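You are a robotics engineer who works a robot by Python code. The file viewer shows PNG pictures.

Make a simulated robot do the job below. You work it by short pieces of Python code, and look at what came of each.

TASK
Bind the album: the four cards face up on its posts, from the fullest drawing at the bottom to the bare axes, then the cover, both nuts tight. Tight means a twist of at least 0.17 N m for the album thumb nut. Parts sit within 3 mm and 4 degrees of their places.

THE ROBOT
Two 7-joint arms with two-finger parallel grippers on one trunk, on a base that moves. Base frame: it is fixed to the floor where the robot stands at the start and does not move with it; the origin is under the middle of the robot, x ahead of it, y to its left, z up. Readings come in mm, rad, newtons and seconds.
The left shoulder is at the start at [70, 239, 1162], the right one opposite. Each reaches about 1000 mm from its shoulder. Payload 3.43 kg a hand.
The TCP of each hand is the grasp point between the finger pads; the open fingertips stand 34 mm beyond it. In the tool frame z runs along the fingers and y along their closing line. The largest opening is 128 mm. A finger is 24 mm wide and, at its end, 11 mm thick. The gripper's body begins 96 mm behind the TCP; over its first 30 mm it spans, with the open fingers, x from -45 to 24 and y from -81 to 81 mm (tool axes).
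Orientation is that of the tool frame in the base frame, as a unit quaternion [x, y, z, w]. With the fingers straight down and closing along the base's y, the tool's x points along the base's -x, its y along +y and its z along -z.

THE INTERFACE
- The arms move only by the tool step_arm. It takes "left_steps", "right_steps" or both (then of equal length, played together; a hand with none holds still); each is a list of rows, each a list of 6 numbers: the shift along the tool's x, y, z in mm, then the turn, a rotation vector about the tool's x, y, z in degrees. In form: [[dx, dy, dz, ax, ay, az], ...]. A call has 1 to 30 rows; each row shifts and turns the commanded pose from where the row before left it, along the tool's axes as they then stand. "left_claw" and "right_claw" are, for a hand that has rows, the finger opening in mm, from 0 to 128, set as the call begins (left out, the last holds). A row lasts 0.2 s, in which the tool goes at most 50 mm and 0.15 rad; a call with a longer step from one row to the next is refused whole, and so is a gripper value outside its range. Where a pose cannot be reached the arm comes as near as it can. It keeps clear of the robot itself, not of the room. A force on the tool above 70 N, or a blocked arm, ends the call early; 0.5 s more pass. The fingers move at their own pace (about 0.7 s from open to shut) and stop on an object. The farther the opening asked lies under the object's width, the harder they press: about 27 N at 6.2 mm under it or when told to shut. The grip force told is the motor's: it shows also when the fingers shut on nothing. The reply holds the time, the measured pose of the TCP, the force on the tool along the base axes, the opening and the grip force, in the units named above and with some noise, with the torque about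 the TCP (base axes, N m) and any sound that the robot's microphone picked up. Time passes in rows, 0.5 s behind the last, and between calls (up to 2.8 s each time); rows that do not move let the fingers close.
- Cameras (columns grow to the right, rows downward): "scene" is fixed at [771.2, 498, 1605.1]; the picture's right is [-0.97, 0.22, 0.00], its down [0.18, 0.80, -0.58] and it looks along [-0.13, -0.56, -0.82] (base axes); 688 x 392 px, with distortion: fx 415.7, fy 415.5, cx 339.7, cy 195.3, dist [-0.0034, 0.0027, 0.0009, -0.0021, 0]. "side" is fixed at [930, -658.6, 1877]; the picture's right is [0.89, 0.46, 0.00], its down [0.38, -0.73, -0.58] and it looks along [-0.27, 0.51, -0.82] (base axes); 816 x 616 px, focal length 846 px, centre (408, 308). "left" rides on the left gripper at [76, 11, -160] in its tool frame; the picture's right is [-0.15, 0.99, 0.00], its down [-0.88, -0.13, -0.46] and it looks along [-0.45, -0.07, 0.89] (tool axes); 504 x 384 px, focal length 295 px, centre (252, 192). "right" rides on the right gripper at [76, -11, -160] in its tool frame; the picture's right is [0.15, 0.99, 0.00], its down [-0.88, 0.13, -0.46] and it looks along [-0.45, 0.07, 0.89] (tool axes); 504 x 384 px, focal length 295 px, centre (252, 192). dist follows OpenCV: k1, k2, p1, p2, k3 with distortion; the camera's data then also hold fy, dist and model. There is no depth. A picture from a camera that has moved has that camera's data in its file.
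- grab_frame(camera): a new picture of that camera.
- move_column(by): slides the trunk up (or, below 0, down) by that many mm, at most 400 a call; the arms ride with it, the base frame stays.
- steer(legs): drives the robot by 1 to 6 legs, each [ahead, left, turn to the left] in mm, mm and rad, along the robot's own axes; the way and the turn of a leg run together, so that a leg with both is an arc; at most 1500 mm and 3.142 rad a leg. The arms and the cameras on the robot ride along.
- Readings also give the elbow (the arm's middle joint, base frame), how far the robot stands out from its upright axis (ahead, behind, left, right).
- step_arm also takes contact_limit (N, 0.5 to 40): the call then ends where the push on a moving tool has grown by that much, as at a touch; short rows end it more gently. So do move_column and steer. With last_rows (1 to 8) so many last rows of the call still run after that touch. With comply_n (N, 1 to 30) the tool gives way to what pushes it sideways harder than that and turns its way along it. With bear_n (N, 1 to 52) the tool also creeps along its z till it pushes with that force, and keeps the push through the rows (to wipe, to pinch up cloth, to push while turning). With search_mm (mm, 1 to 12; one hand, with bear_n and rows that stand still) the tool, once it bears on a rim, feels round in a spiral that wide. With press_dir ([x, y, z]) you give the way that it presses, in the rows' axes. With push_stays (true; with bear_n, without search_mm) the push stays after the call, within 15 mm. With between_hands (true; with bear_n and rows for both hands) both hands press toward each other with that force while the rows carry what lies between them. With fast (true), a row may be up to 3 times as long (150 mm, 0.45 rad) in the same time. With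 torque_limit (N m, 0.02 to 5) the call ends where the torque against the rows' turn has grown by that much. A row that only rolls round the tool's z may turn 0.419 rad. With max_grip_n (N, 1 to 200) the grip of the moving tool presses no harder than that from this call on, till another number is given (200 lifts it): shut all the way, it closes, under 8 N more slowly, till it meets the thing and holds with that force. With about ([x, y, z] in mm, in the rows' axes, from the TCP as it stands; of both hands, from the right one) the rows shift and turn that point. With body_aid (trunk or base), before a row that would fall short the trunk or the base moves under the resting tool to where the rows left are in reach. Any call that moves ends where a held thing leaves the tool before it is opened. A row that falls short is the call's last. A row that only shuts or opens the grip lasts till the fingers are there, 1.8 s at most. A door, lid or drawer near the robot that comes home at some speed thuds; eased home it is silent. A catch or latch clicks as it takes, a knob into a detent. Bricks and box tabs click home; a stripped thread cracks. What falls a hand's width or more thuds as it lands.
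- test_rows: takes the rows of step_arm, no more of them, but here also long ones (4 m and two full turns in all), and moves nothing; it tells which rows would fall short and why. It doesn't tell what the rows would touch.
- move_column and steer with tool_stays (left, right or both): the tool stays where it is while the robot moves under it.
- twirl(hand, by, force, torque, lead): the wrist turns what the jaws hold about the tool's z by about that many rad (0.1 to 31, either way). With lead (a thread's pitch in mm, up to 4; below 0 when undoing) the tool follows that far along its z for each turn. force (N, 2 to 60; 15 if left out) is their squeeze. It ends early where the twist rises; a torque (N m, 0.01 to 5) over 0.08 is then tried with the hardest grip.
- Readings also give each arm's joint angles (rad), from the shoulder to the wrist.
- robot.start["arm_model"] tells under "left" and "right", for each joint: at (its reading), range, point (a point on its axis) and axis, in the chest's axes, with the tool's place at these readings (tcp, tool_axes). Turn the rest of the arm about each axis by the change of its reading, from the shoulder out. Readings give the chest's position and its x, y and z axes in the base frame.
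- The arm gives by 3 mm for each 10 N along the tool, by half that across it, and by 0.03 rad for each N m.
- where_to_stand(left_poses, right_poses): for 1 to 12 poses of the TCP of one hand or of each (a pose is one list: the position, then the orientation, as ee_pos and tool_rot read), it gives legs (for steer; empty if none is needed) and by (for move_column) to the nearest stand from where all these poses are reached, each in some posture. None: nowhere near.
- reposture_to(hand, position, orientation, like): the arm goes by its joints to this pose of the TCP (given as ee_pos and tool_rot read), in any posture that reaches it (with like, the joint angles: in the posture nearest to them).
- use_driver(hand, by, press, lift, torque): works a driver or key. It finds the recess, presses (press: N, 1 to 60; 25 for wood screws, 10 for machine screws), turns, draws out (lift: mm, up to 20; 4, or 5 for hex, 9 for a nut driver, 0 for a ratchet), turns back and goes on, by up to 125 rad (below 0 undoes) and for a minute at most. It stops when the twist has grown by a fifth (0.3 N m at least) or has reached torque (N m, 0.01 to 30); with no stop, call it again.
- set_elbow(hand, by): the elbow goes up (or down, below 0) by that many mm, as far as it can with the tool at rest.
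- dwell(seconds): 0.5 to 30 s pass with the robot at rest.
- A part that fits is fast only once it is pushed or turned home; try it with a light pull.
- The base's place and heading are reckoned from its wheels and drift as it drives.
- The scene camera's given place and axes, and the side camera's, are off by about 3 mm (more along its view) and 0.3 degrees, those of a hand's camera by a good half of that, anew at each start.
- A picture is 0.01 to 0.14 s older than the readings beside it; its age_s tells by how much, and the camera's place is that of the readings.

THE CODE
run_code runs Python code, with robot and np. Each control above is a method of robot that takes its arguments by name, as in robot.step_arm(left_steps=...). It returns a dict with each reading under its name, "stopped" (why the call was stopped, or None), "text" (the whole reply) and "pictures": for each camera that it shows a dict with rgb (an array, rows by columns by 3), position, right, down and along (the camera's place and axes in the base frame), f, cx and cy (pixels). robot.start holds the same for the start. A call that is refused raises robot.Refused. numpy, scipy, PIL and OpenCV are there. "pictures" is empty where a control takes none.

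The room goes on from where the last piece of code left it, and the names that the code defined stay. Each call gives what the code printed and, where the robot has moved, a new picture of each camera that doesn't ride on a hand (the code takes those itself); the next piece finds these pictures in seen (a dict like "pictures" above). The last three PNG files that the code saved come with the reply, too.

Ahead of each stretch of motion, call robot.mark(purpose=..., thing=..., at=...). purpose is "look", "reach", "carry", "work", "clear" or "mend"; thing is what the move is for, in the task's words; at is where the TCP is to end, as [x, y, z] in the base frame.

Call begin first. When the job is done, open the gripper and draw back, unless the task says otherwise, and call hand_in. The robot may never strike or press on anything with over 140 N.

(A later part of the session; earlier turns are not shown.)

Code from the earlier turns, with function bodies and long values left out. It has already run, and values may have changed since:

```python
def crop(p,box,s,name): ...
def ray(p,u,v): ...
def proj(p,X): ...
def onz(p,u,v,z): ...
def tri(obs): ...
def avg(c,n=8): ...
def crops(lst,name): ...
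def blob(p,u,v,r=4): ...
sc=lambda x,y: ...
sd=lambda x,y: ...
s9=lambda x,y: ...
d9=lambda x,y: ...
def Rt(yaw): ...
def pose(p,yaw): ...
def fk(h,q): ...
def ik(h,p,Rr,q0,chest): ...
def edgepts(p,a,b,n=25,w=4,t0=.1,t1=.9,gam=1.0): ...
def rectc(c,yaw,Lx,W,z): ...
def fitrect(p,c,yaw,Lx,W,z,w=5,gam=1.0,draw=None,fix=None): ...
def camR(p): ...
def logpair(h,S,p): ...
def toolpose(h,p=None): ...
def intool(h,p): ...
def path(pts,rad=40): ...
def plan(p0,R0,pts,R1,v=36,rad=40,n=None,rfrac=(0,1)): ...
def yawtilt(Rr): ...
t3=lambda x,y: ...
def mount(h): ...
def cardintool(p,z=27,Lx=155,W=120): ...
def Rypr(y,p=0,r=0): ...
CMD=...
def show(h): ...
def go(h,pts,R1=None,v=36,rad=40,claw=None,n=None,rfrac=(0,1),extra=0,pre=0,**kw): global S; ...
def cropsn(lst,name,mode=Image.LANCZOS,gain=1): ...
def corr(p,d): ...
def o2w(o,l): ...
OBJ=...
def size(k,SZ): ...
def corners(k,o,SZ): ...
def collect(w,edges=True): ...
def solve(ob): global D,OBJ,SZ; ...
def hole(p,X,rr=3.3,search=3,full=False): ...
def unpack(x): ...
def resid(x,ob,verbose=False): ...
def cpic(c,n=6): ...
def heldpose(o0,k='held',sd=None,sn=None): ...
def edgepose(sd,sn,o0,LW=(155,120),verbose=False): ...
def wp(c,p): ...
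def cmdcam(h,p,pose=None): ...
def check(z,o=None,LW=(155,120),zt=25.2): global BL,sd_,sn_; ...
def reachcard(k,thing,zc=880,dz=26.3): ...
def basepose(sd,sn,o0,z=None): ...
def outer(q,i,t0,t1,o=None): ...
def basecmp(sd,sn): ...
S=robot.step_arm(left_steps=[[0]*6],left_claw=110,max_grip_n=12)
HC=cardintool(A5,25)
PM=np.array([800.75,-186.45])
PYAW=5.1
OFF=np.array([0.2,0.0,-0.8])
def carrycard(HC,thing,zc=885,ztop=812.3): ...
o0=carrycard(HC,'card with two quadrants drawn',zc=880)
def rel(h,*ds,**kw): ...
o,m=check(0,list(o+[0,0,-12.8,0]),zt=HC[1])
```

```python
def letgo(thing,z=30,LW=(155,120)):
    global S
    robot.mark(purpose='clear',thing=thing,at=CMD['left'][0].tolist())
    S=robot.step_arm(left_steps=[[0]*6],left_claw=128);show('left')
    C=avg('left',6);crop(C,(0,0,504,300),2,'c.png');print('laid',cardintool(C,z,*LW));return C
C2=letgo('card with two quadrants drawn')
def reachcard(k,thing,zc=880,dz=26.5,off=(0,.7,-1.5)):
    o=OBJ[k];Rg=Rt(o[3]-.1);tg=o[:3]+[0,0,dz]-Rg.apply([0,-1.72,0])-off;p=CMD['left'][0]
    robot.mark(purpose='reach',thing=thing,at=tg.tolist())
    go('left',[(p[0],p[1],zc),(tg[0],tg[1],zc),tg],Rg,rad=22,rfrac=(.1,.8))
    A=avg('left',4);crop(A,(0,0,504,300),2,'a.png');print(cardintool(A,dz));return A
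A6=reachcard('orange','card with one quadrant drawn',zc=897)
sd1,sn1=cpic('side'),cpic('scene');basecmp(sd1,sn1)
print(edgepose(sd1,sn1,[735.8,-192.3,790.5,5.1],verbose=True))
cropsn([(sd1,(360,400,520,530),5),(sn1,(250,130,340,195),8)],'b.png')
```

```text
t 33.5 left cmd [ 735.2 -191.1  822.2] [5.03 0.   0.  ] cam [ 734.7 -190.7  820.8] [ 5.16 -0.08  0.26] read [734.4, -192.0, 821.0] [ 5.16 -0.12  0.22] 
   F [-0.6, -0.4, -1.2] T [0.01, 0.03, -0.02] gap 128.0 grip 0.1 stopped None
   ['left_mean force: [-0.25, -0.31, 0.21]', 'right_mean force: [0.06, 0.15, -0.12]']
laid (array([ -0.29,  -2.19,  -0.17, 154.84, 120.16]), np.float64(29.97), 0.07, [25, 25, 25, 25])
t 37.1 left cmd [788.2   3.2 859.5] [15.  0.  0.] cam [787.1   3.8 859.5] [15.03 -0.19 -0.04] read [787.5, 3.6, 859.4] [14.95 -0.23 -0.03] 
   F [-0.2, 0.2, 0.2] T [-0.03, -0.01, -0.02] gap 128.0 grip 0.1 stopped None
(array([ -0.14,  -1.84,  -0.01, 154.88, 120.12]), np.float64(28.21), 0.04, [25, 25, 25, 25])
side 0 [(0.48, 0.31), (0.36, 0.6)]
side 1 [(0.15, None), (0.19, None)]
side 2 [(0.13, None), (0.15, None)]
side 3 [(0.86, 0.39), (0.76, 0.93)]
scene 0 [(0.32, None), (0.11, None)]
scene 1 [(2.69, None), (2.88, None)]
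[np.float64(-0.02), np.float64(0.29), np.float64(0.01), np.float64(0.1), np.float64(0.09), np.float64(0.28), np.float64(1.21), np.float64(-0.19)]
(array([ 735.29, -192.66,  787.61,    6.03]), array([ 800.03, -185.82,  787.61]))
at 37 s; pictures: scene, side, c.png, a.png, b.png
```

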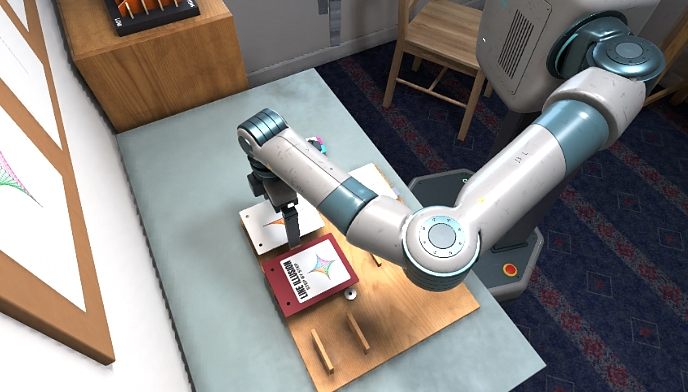

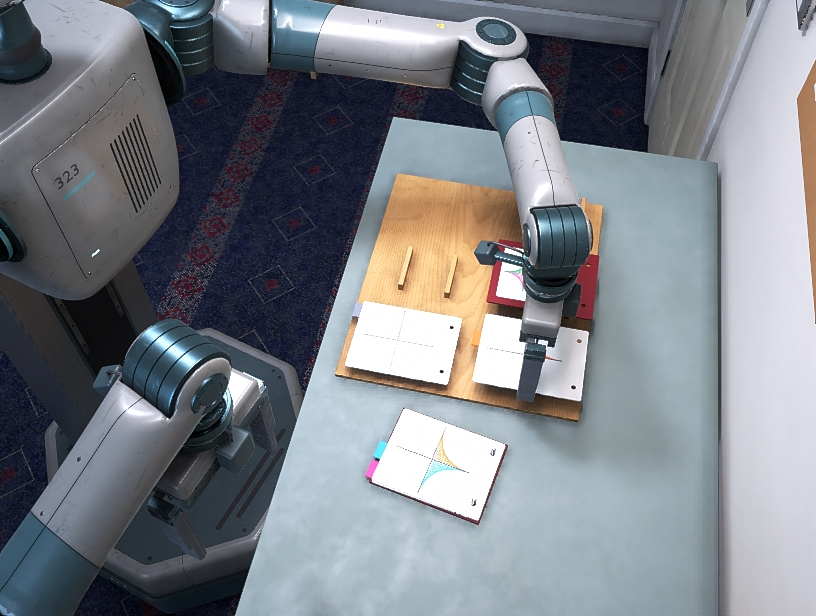

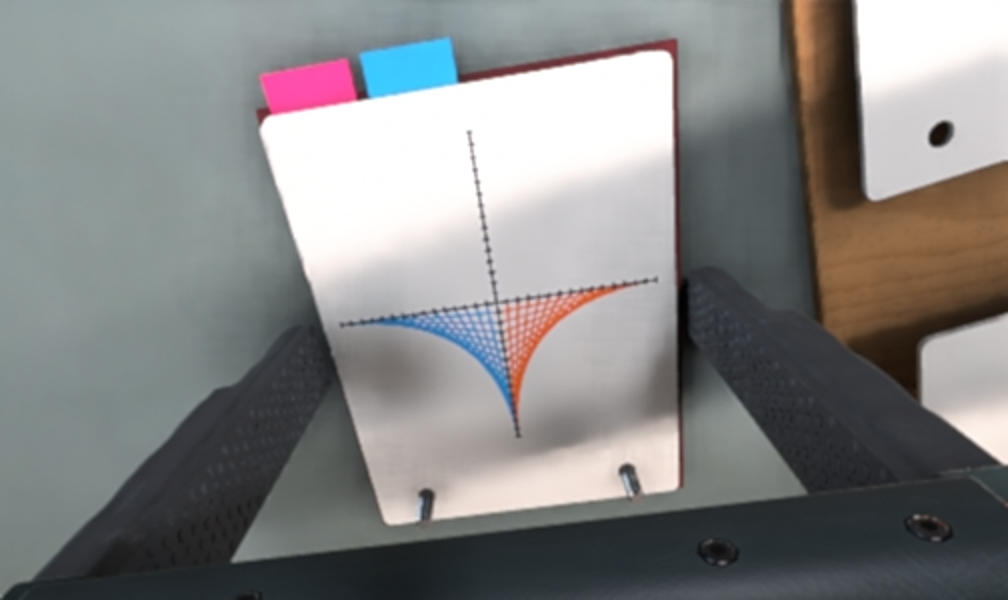

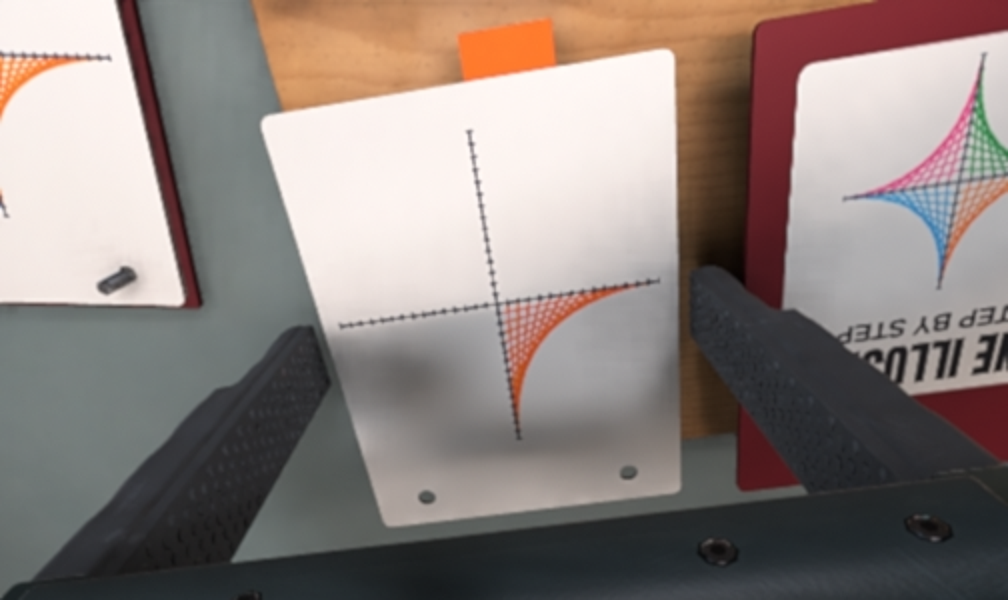

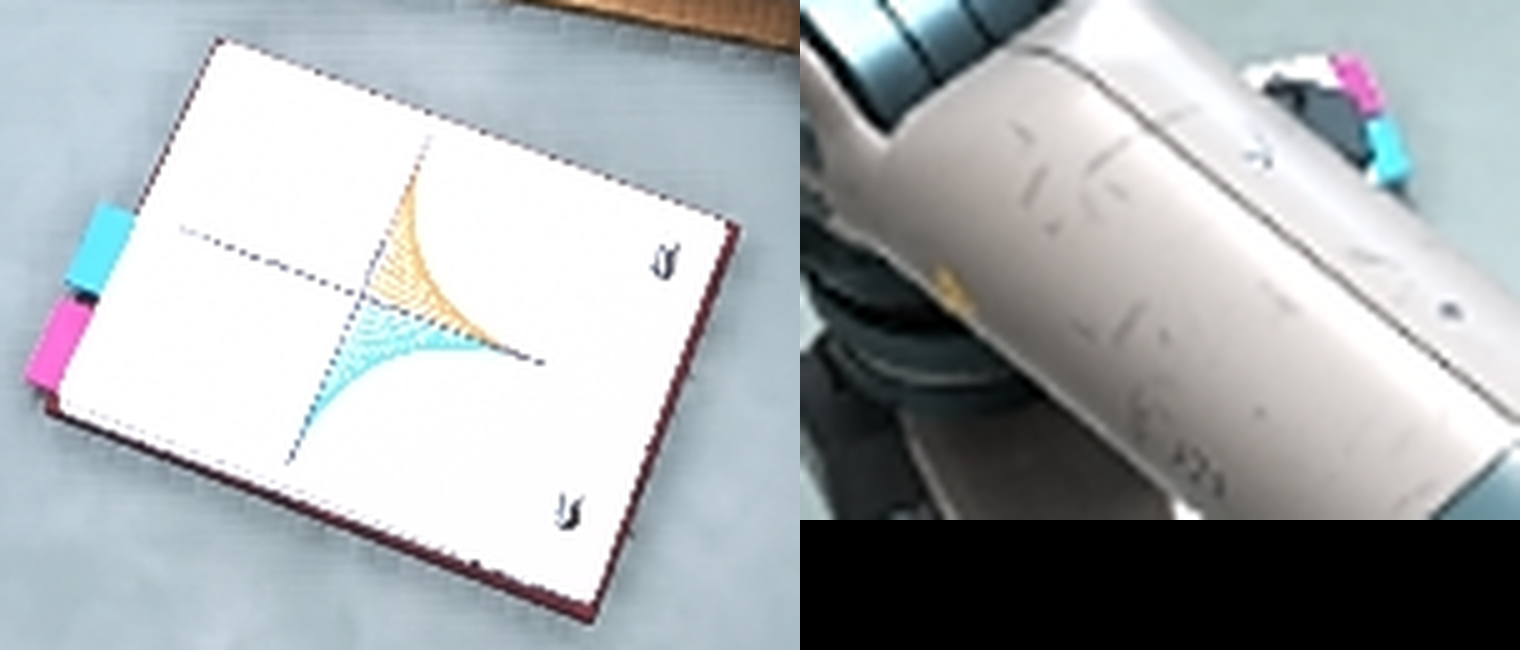

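```python
rel('left',(0,0,-1.0),n=1,claw=110,max_grip_n=12)
A7=avg('left',4);HC=cardintool(A7,27);print(HC)
assert 118<S['left_finger_gap']<121 and HC[1]<28.3
PM=np.array([800.68,-186.45]);OFF=np.array([0.0,1.5,-1.0])
o0=carrycard(HC,'card with one quadrant drawn',zc=890,ztop=811.3)
o,m=check(0,o0,zt=HC[1])
```

```text
t 38.0 left cmd [788.2   3.2 858.5] [15.  0.  0.] cam [788.4   4.  859.9] [15.12 -0.16 -0.03] read [787.5, 3.2, 859.2] [14.95 -0.11 -0.01] 
   F [0.1, -0.9, 0.1] T [-0.01, 0.01, 0.0] gap 119.3 grip 10.6 stopped None
(array([ -0.32,  -1.72,   0.01, 154.92, 120.09]), np.float64(27.97), 0.04, [25, 22, 25, 25])
t 40.5 left cmd [ 735.4 -192.   840.3] [5.03 0.   0.  ] cam [ 736.5 -193.3  839. ] [ 5.16 -0.1  -0.29] read [735.8, -191.9, 839.8] [ 5.16  0.01 -0.11] 
   F [0.5, 0.3, 0.0] T [0.01, 0.01, 0.0] gap 119.3 grip 10.3 stopped None
   ['left_mean force: [-0.05, -0.36, -0.23]', 'right_mean force: [-0.29, 0.36, 0.23]']
edge pose [ 736.81 -193.37  811.38    5.02] hole mid off [ 1.08 -1.12]
in tool (array([ -0.03,  -1.68,  -0.04, 155.05, 119.95]), np.float64(27.68), 0.08, [25, 23, 25, 25])
at 41 s; pictures: scene, side, a.png, b.png
```

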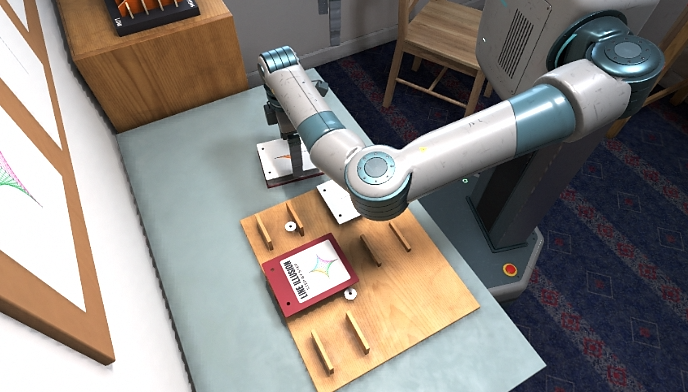

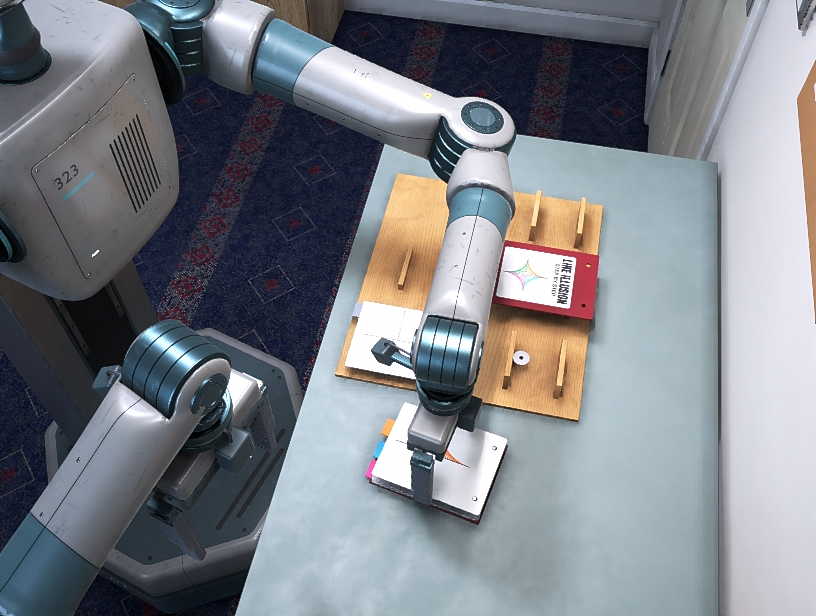

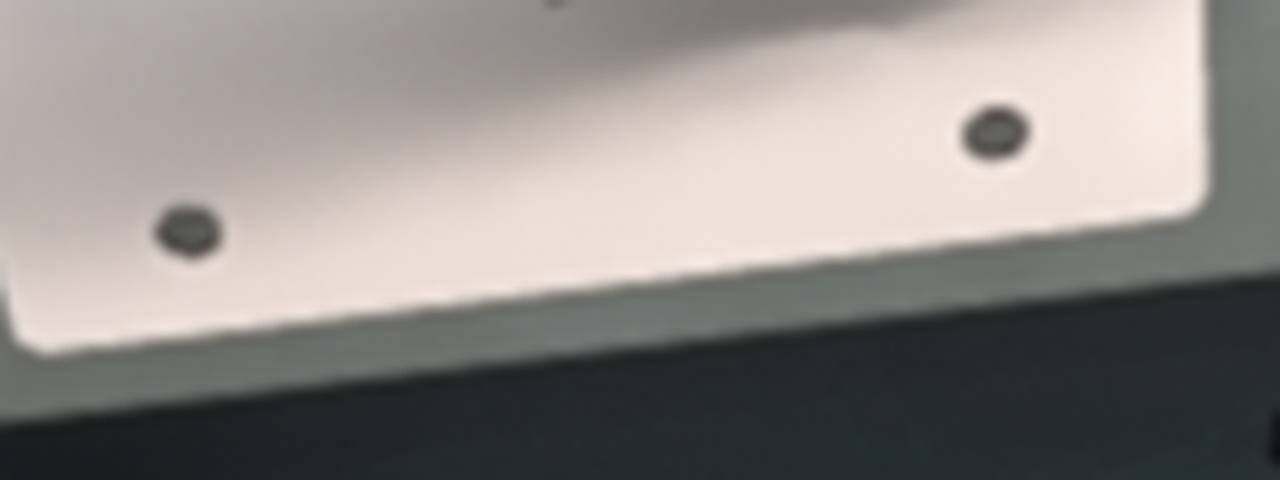

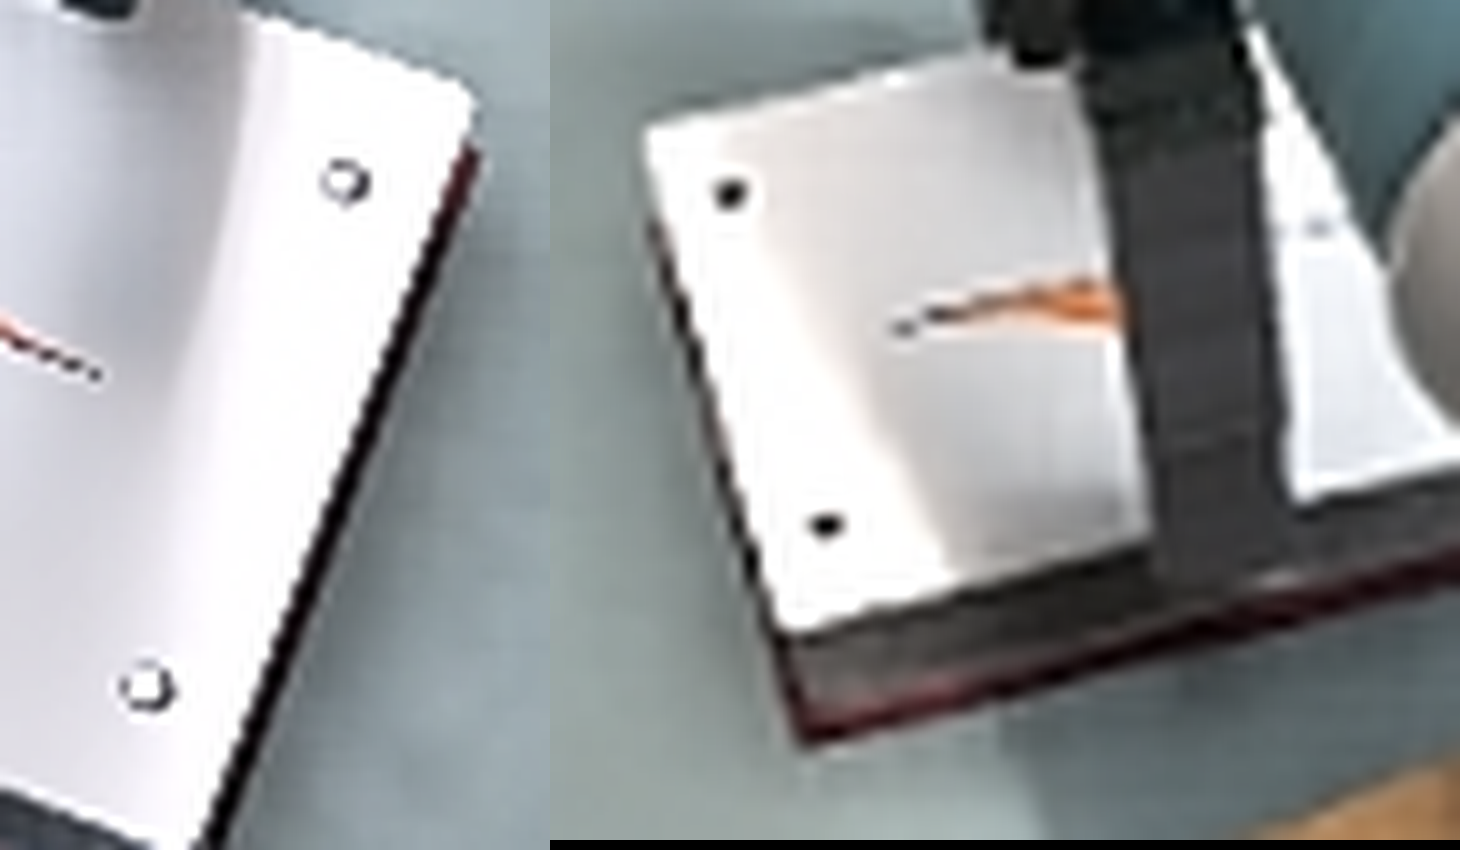

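```python
rel('left',(-1.1,1.2,-1.7),n=2,extra=1)
o,m=check(0,list(o+[-1.1,1.2,-1.7,0]),zt=HC[1])
```

```text
t 41.2 left cmd [ 734.3 -190.8  838.6] [5.03 0.   0.  ] cam [ 734.8 -190.9  839.5] [ 5.11 -0.03 -0.22] read [734.9, -191.1, 838.2] [ 5.16  0.12 -0.11] 
   F [0.3, 0.1, 0.4] T [0.0, -0.01, -0.02] gap 119.3 grip 10.2 stopped None
edge pose [ 736.33 -192.87  809.92    5.05] hole mid off [ 0.6  -0.59]
in tool (array([ -0.17,  -1.68,  -0.07, 154.95, 120.04]), np.float64(27.79), 0.06, [25, 22, 25, 25])
at 41 s; pictures: scene, side, a.png, b.png
```

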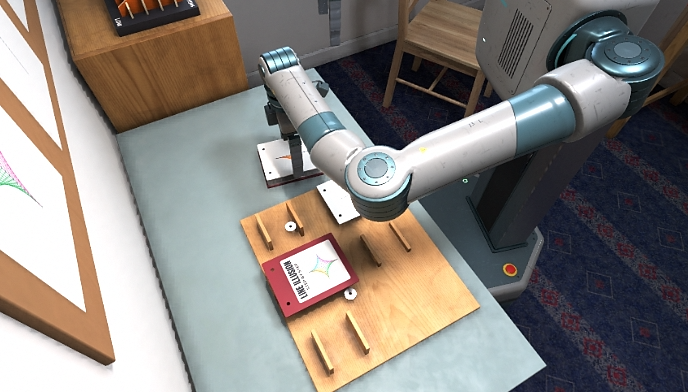

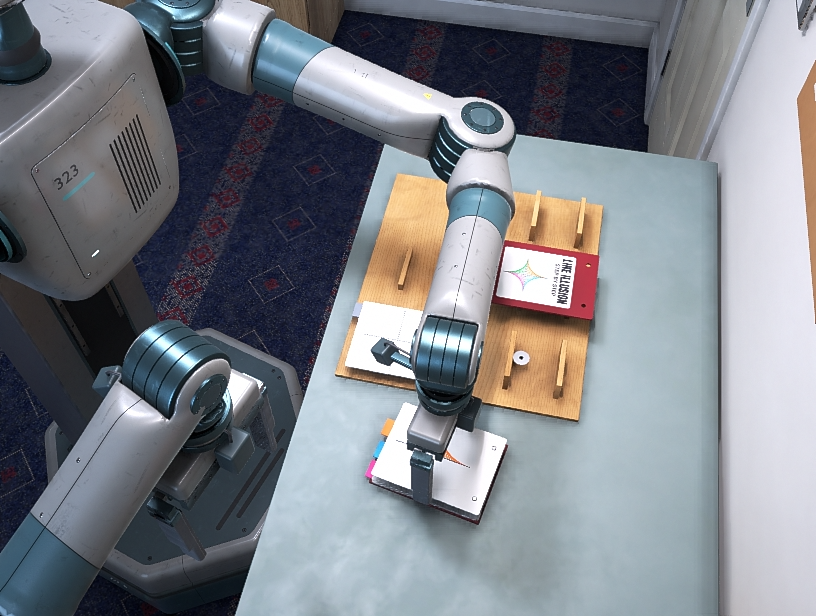

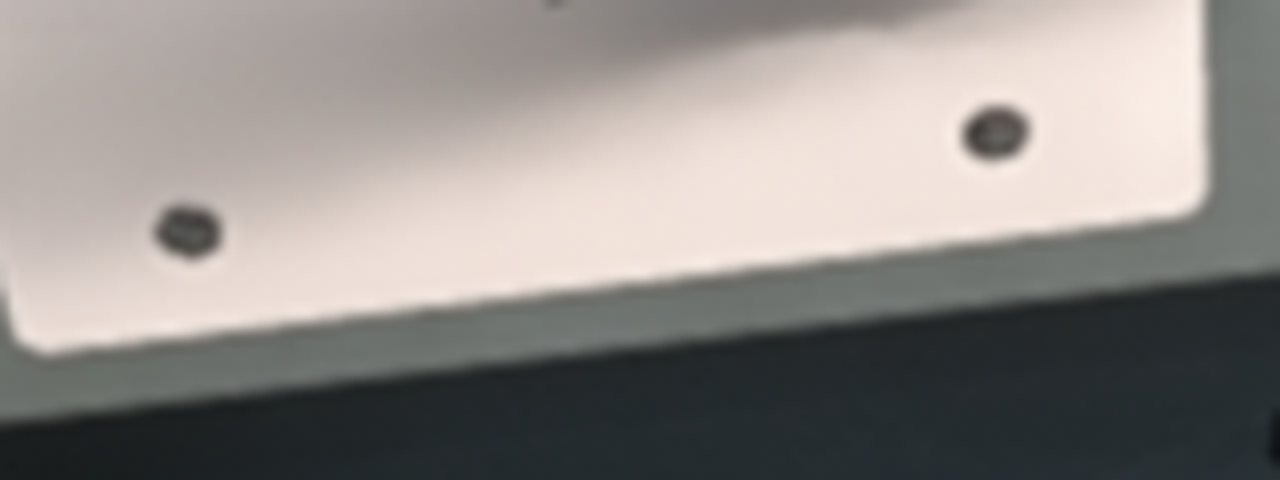

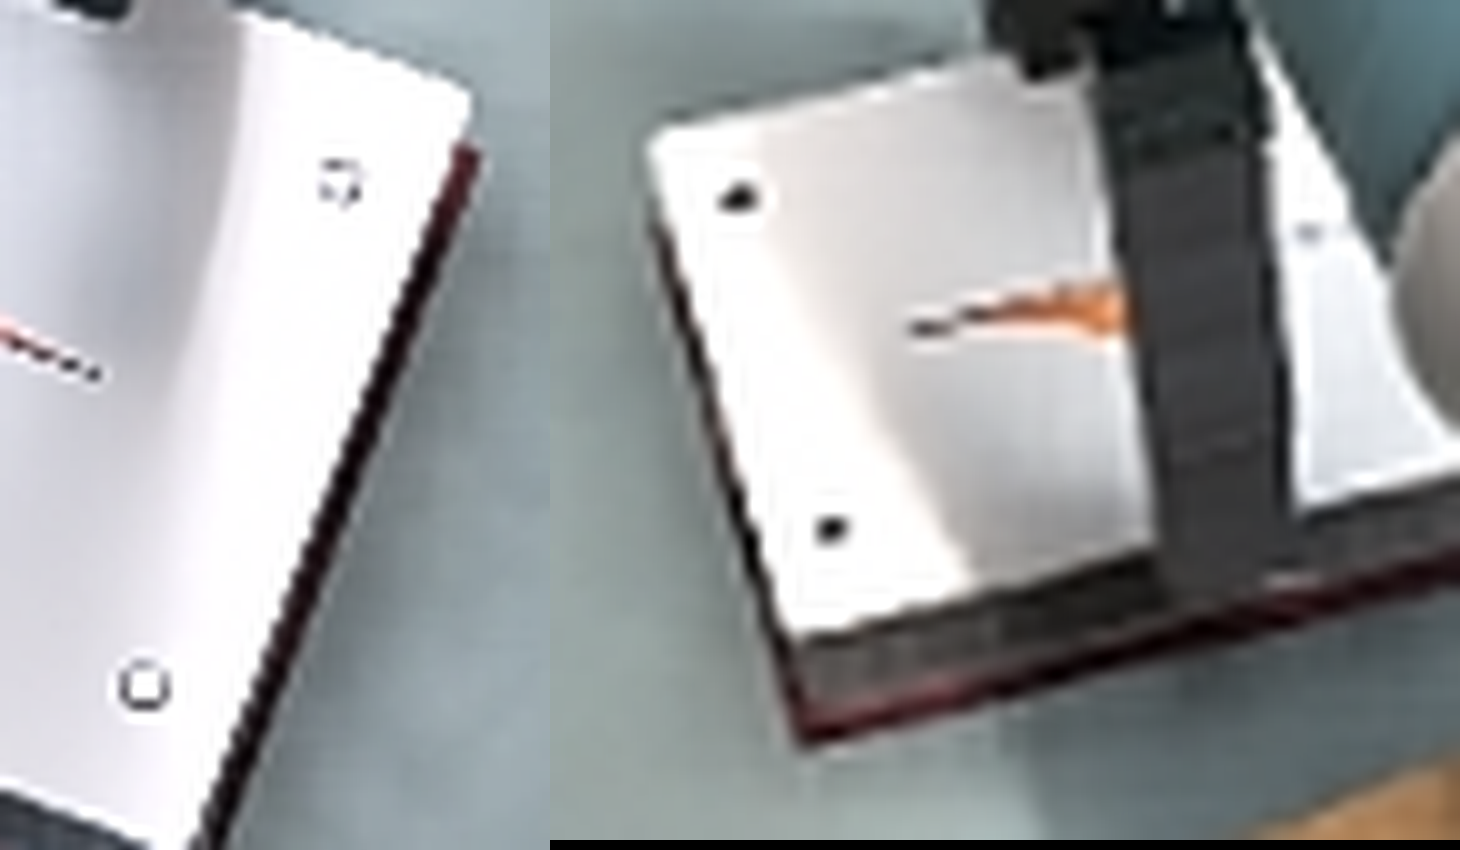

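```python
def rowsrel(h,ds,**kw):
    global S
    p,Rr=CMD[h];rows=[[float(x) for x in Rr.inv().apply(d)]+[0,0,0] for d in ds]
    S=robot.step_arm(**{h+'_steps':rows},**kw);CMD[h]=(p+np.sum(ds,0),Rr);show(h);return S
rowsrel('left',[(-.4,.6,-.3),(0,0,-1),(0,0,-2),(0,0,-3),(0,0,-3),(0,0,-3),(0,0,-1.7)],contact_limit=3)
o,m=check(0,list(o+[-.4,.6,-14,0]),zt=HC[1])
```

```text
t 43.1 left cmd [ 733.9 -190.2  824.6] [5.03 0.   0.  ] cam [ 734.5 -191.1  823.8] [ 5.14 -0.11 -0.12] read [735.5, -191.6, 824.7] [ 5.16  0.01 -0.11] 
   F [0.7, -0.2, -0.1] T [0.0, 0.0, -0.01] gap 119.3 grip 10.9 stopped None
edge pose [ 735.59 -192.64  795.9     4.82] hole mid off [-0.12 -0.62]
in tool (array([ -0.22,  -1.75,   0.01, 155.  , 119.99]), np.float64(27.87), 0.08, [25, 23, 25, 25])
at 43 s; pictures: scene, side, a.png, b.png
```

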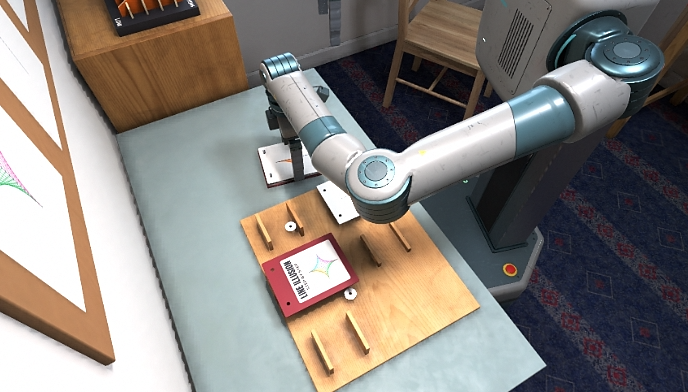

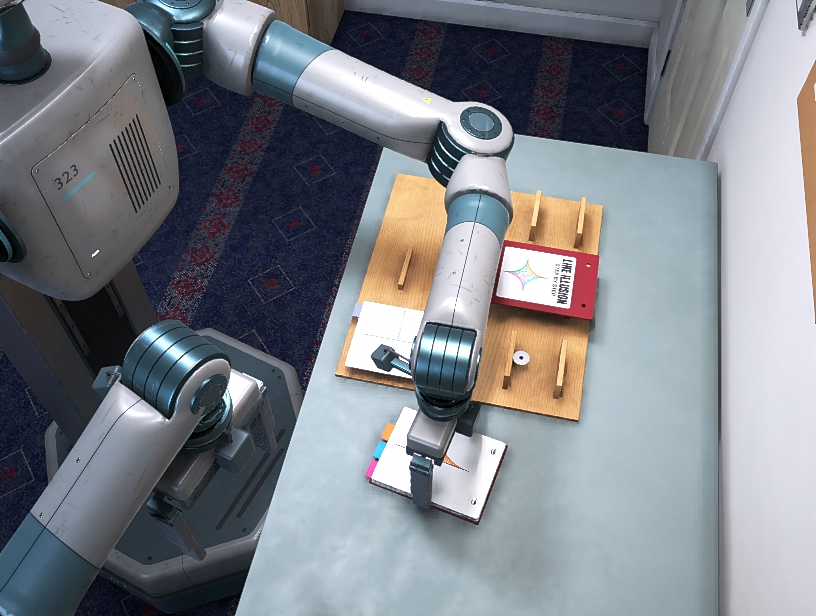

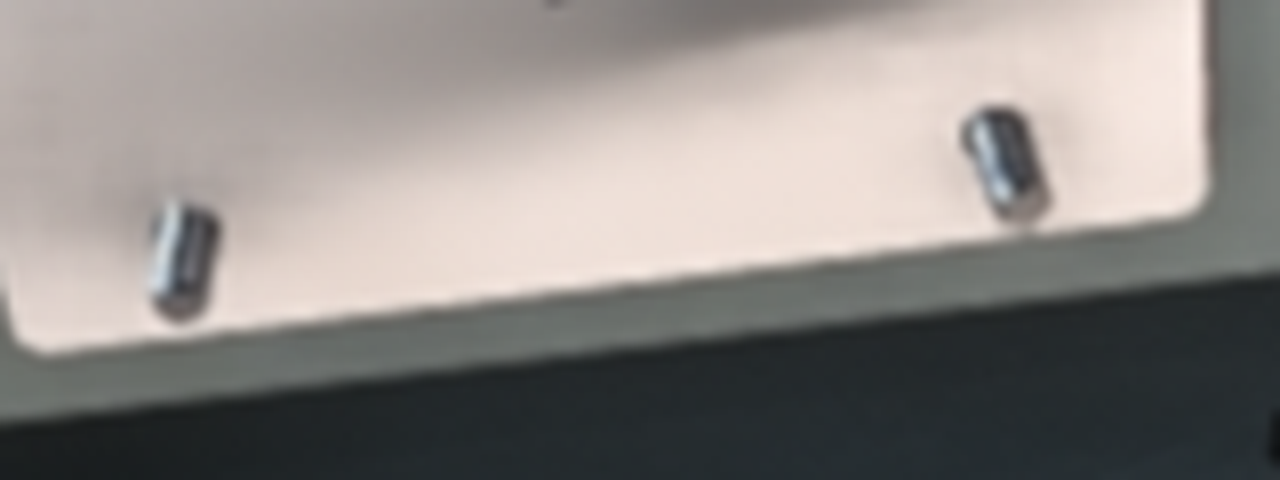

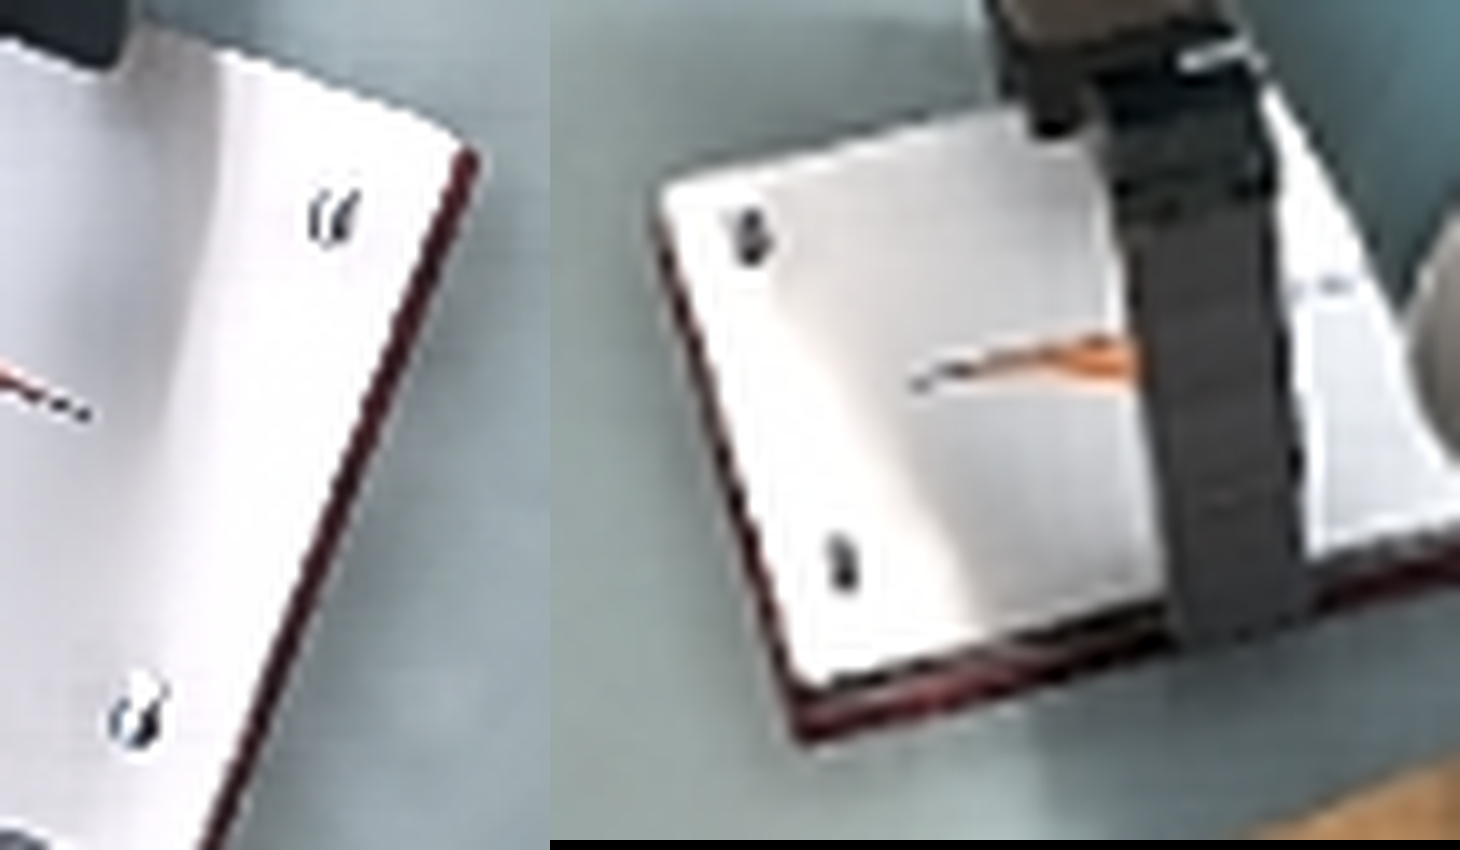

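```python
C3=letgo('card with one quadrant drawn',31)
A8=reachcard('axes','card with the bare axes',zc=870,dz=27.3,off=(0,.5,-1.3))
sd1,sn1=cpic('side'),cpic('scene');basecmp(sd1,sn1)
cropsn([(sd1,(360,400,520,530),5),(sn1,(250,130,340,195),8)],'b.png')
```

```text
t 43.7 left cmd [ 733.9 -190.2  824.6] [5.03 0.   0.  ] cam [ 734.7 -190.7  823.7] [ 5.15 -0.03 -0.08] read [735.8, -191.1, 824.6] [ 5.16  0.12 -0.11] 
   F [0.1, 0.0, -0.4] T [0.02, 0.02, 0.04] gap 128.0 grip 0.0 stopped None
   ['left_mean force: [0.03, -0.2, 0.03]', 'right_mean force: [-0.06, 0.35, -0.03]']
laid (array([ -0.01,  -2.1 ,   0.03, 155.05, 119.94]), np.float64(31.18), 0.06, [25, 25, 24, 25])
t 46.2 left cmd [604.6 -46.  836.5] [14.99  0.    0.  ] cam [605.  -44.9 836.6] [15.24  0.19 -0.03] read [606.1, -45.3, 836.4] [14.93  0.21  0.14] 
   F [0.5, 0.0, 0.4] T [0.0, -0.01, -0.01] gap 128.0 grip 0.2 stopped None
(array([  1.1 ,  -2.07,   0.04, 155.12, 119.88]), np.float64(28.6), 0.04, [25, 25, 25, 25])
side 0 [(0.48, 0.06), (0.36, 0.61)]
side 1 [(0.15, None), (0.19, None)]
side 2 [(0.13, None), (0.15, None)]
side 3 [(0.86, 0.51), (0.76, 1.33)]
scene 0 [(0.32, 0.24), (0.11, 0.71)]
scene 1 [(2.69, 2.72), (2.88, 2.07)]
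at 46 s; pictures: scene, side, c.png, a.png, b.png
```

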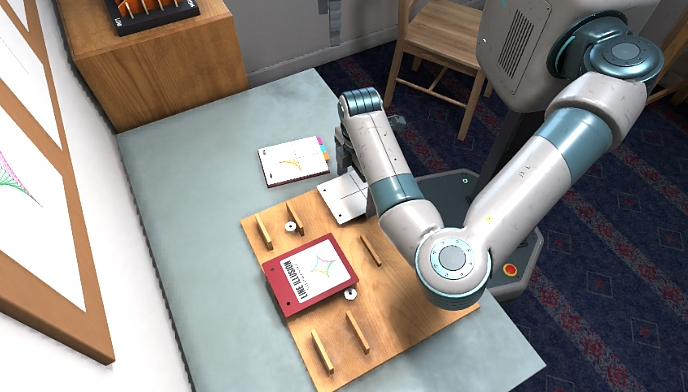

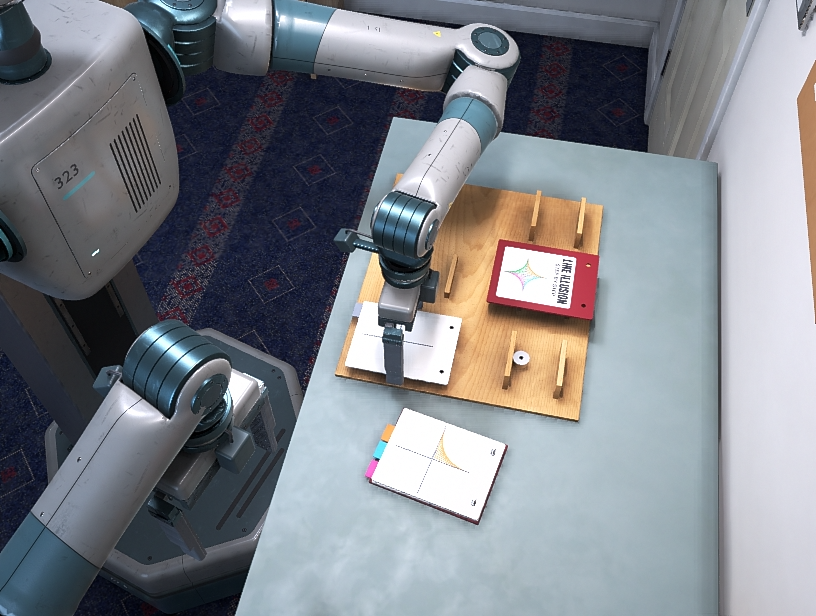

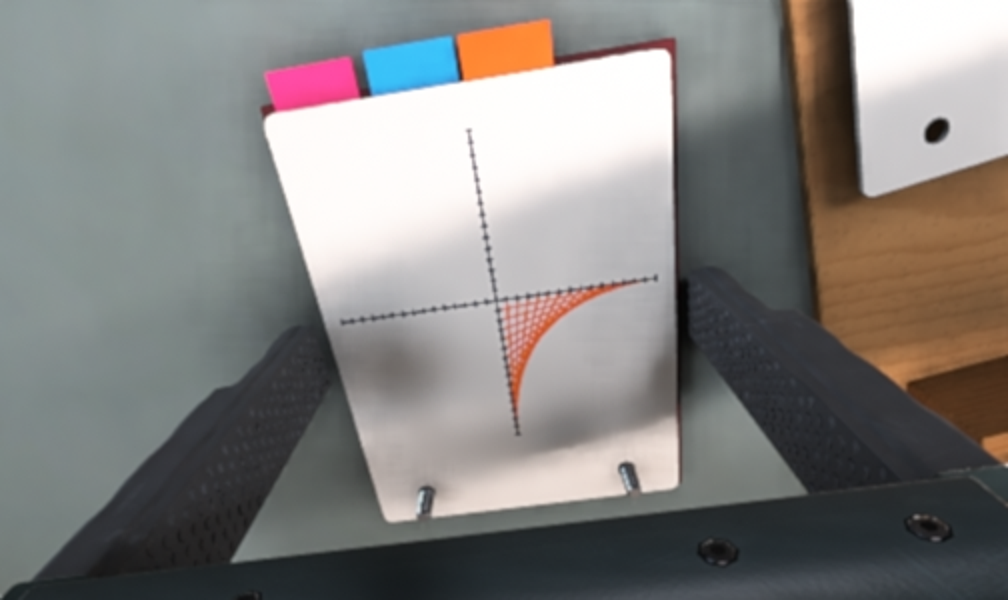

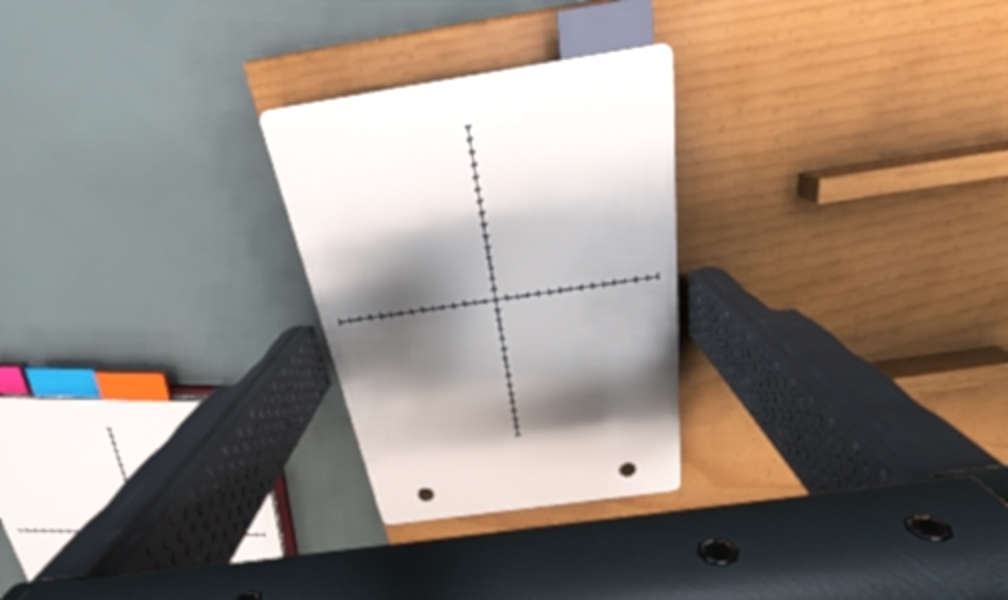

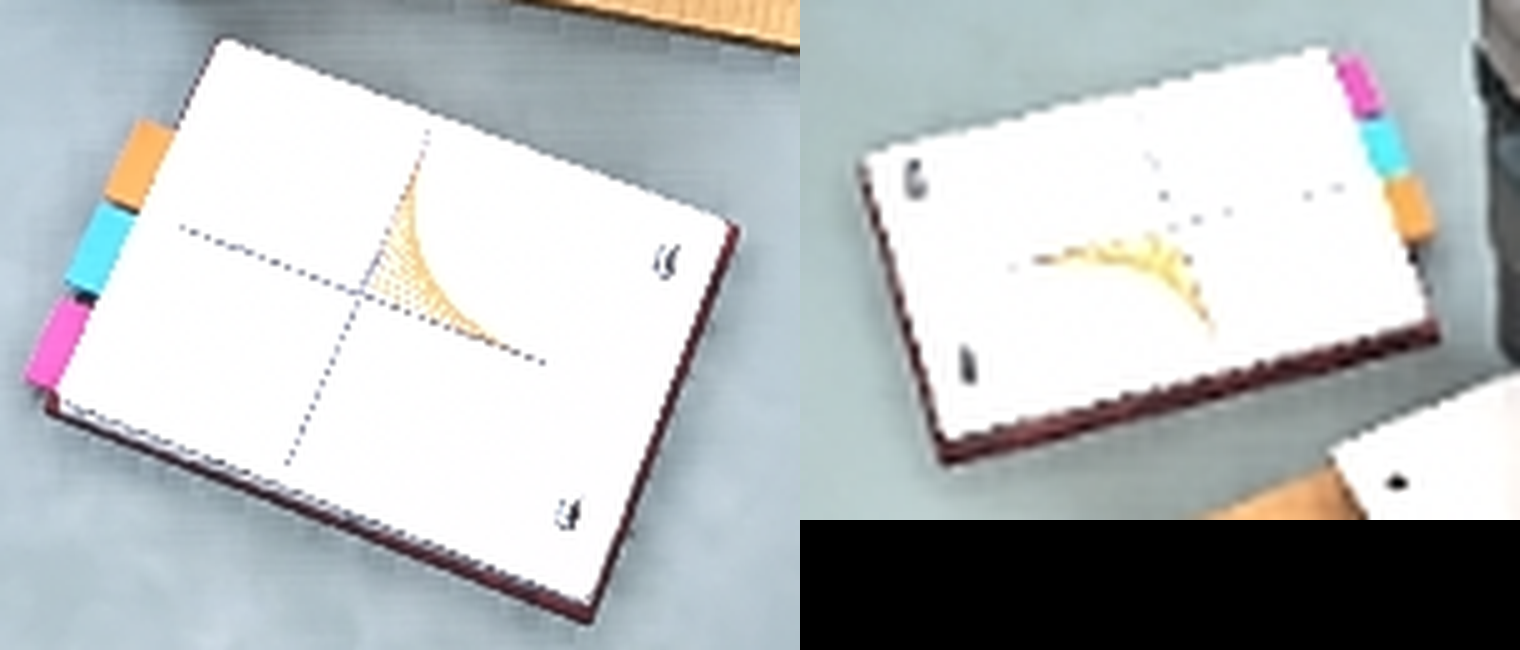

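```python
rel('left',(0,0,-1.3),n=1,claw=110,max_grip_n=12)
A9=avg('left',4);HC=cardintool(A9,27);print(HC)
assert 118<S['left_finger_gap']<121 and HC[1]<28.8
PM=np.array([800.65,-186.9]);PYAW=4.97;OFF=np.array([0.3,0.8,-1.0])
o0=carrycard(HC,'card with the bare axes',zc=872,ztop=811.3)
o,m=check(0,o0,zt=HC[1])
```

```text
t 47.1 left cmd [604.6 -46.  835.2] [14.99  0.    0.  ] cam [604.6 -46.7 836.2] [15.11  0.06 -0.14] read [606.6, -45.4, 836.3] [15.06 -0.1  -0.13] 
   F [-0.2, -0.2, -0.4] T [-0.02, 0.01, 0.0] gap 119.3 grip 10.6 stopped None
(array([  0.12,  -1.68,  -0.  , 155.03, 119.97]), np.float64(27.56), 0.04, [25, 23, 25, 25])
t 50.3 left cmd [ 735.5 -191.6  839.9] [4.89 0.   0.  ] cam [ 735.4 -193.9  837.5] [ 5.14 -0.07  0.11] read [736.0, -193.7, 837.0] [ 5.04 -0.12  0.22] 
   F [-0.3, -0.7, -0.6] T [-0.04, -0.01, 0.0] gap 119.3 grip 10.3 stopped None
   ['left_mean force: [0.13, 0.17, -0.5]', 'right_mean force: [-0.16, 0.06, -0.06]']
edge pose [ 736.42 -194.93  810.7     5.13] hole mid off [ 0.7 -2.1]
in tool (array([  0.22,  -1.64,  -0.04, 155.04, 119.96]), np.float64(27.37), 0.04, [25, 19, 25, 25])
at 50 s; pictures: scene, side, a.png, b.png
```

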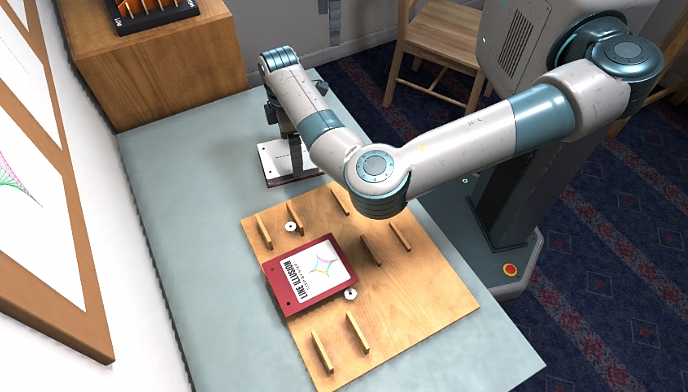

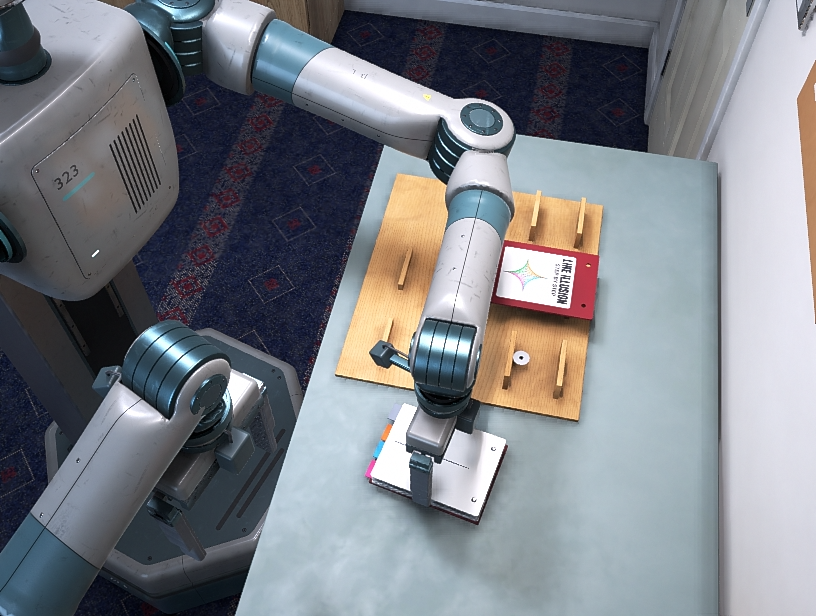

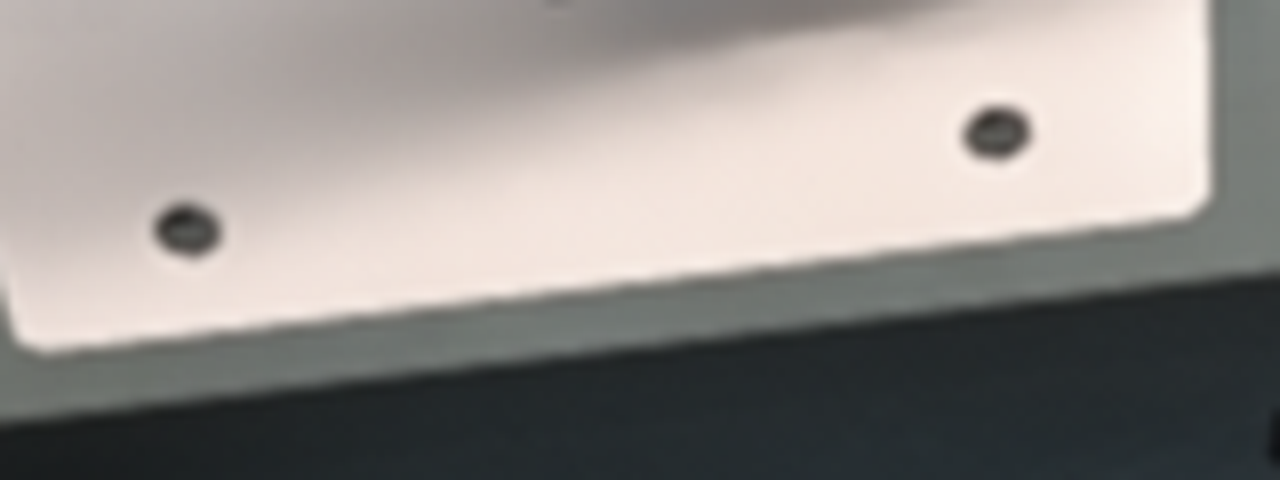

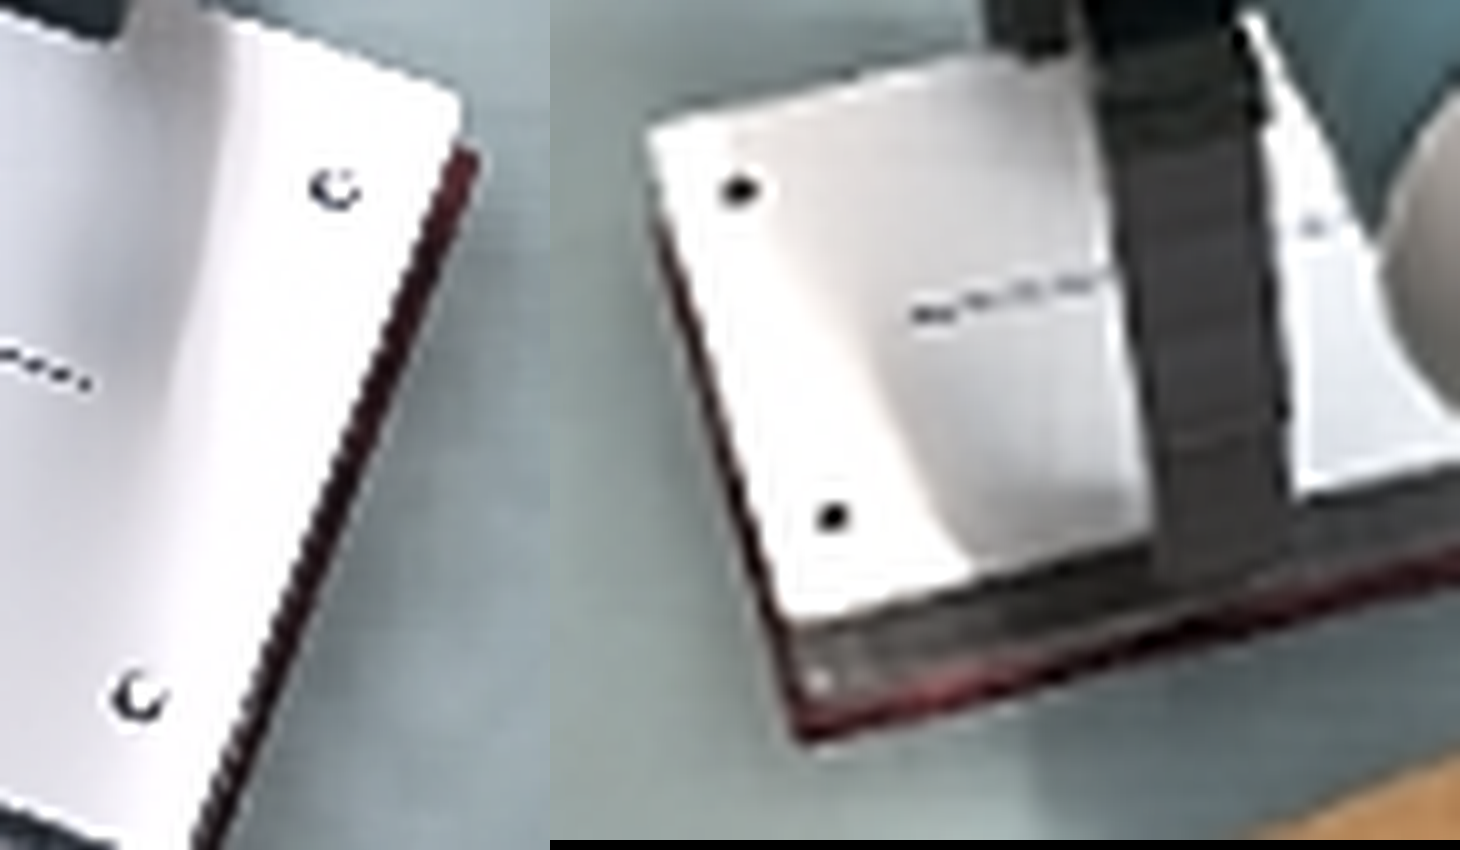

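```python
rel('left',(-.6,2.1,-1.0),n=2,extra=1)
o,m=check(0,list(o+[-.6,2,-1,0]),zt=HC[1])
```

```text
t 51.0 left cmd [ 734.9 -189.5  838.9] [4.89 0.   0.  ] cam [ 736.3 -189.7  836.1] [ 5.21 -0.22  0.09] read [735.4, -191.9, 836.5] [ 5.04 -0.12  0.11] 
   F [0.0, -0.4, -1.0] T [-0.05, -0.04, -0.06] gap 119.3 grip 10.5 stopped None
edge pose [ 735.2  -191.8   809.16    5.34] hole mid off [-0.53  1.26]
in tool (array([  0.18,  -1.63,  -0.05, 155.01, 119.98]), np.float64(27.42), 0.04, [25, 19, 25, 25])
at 51 s; pictures: scene, side, a.png, b.png
```

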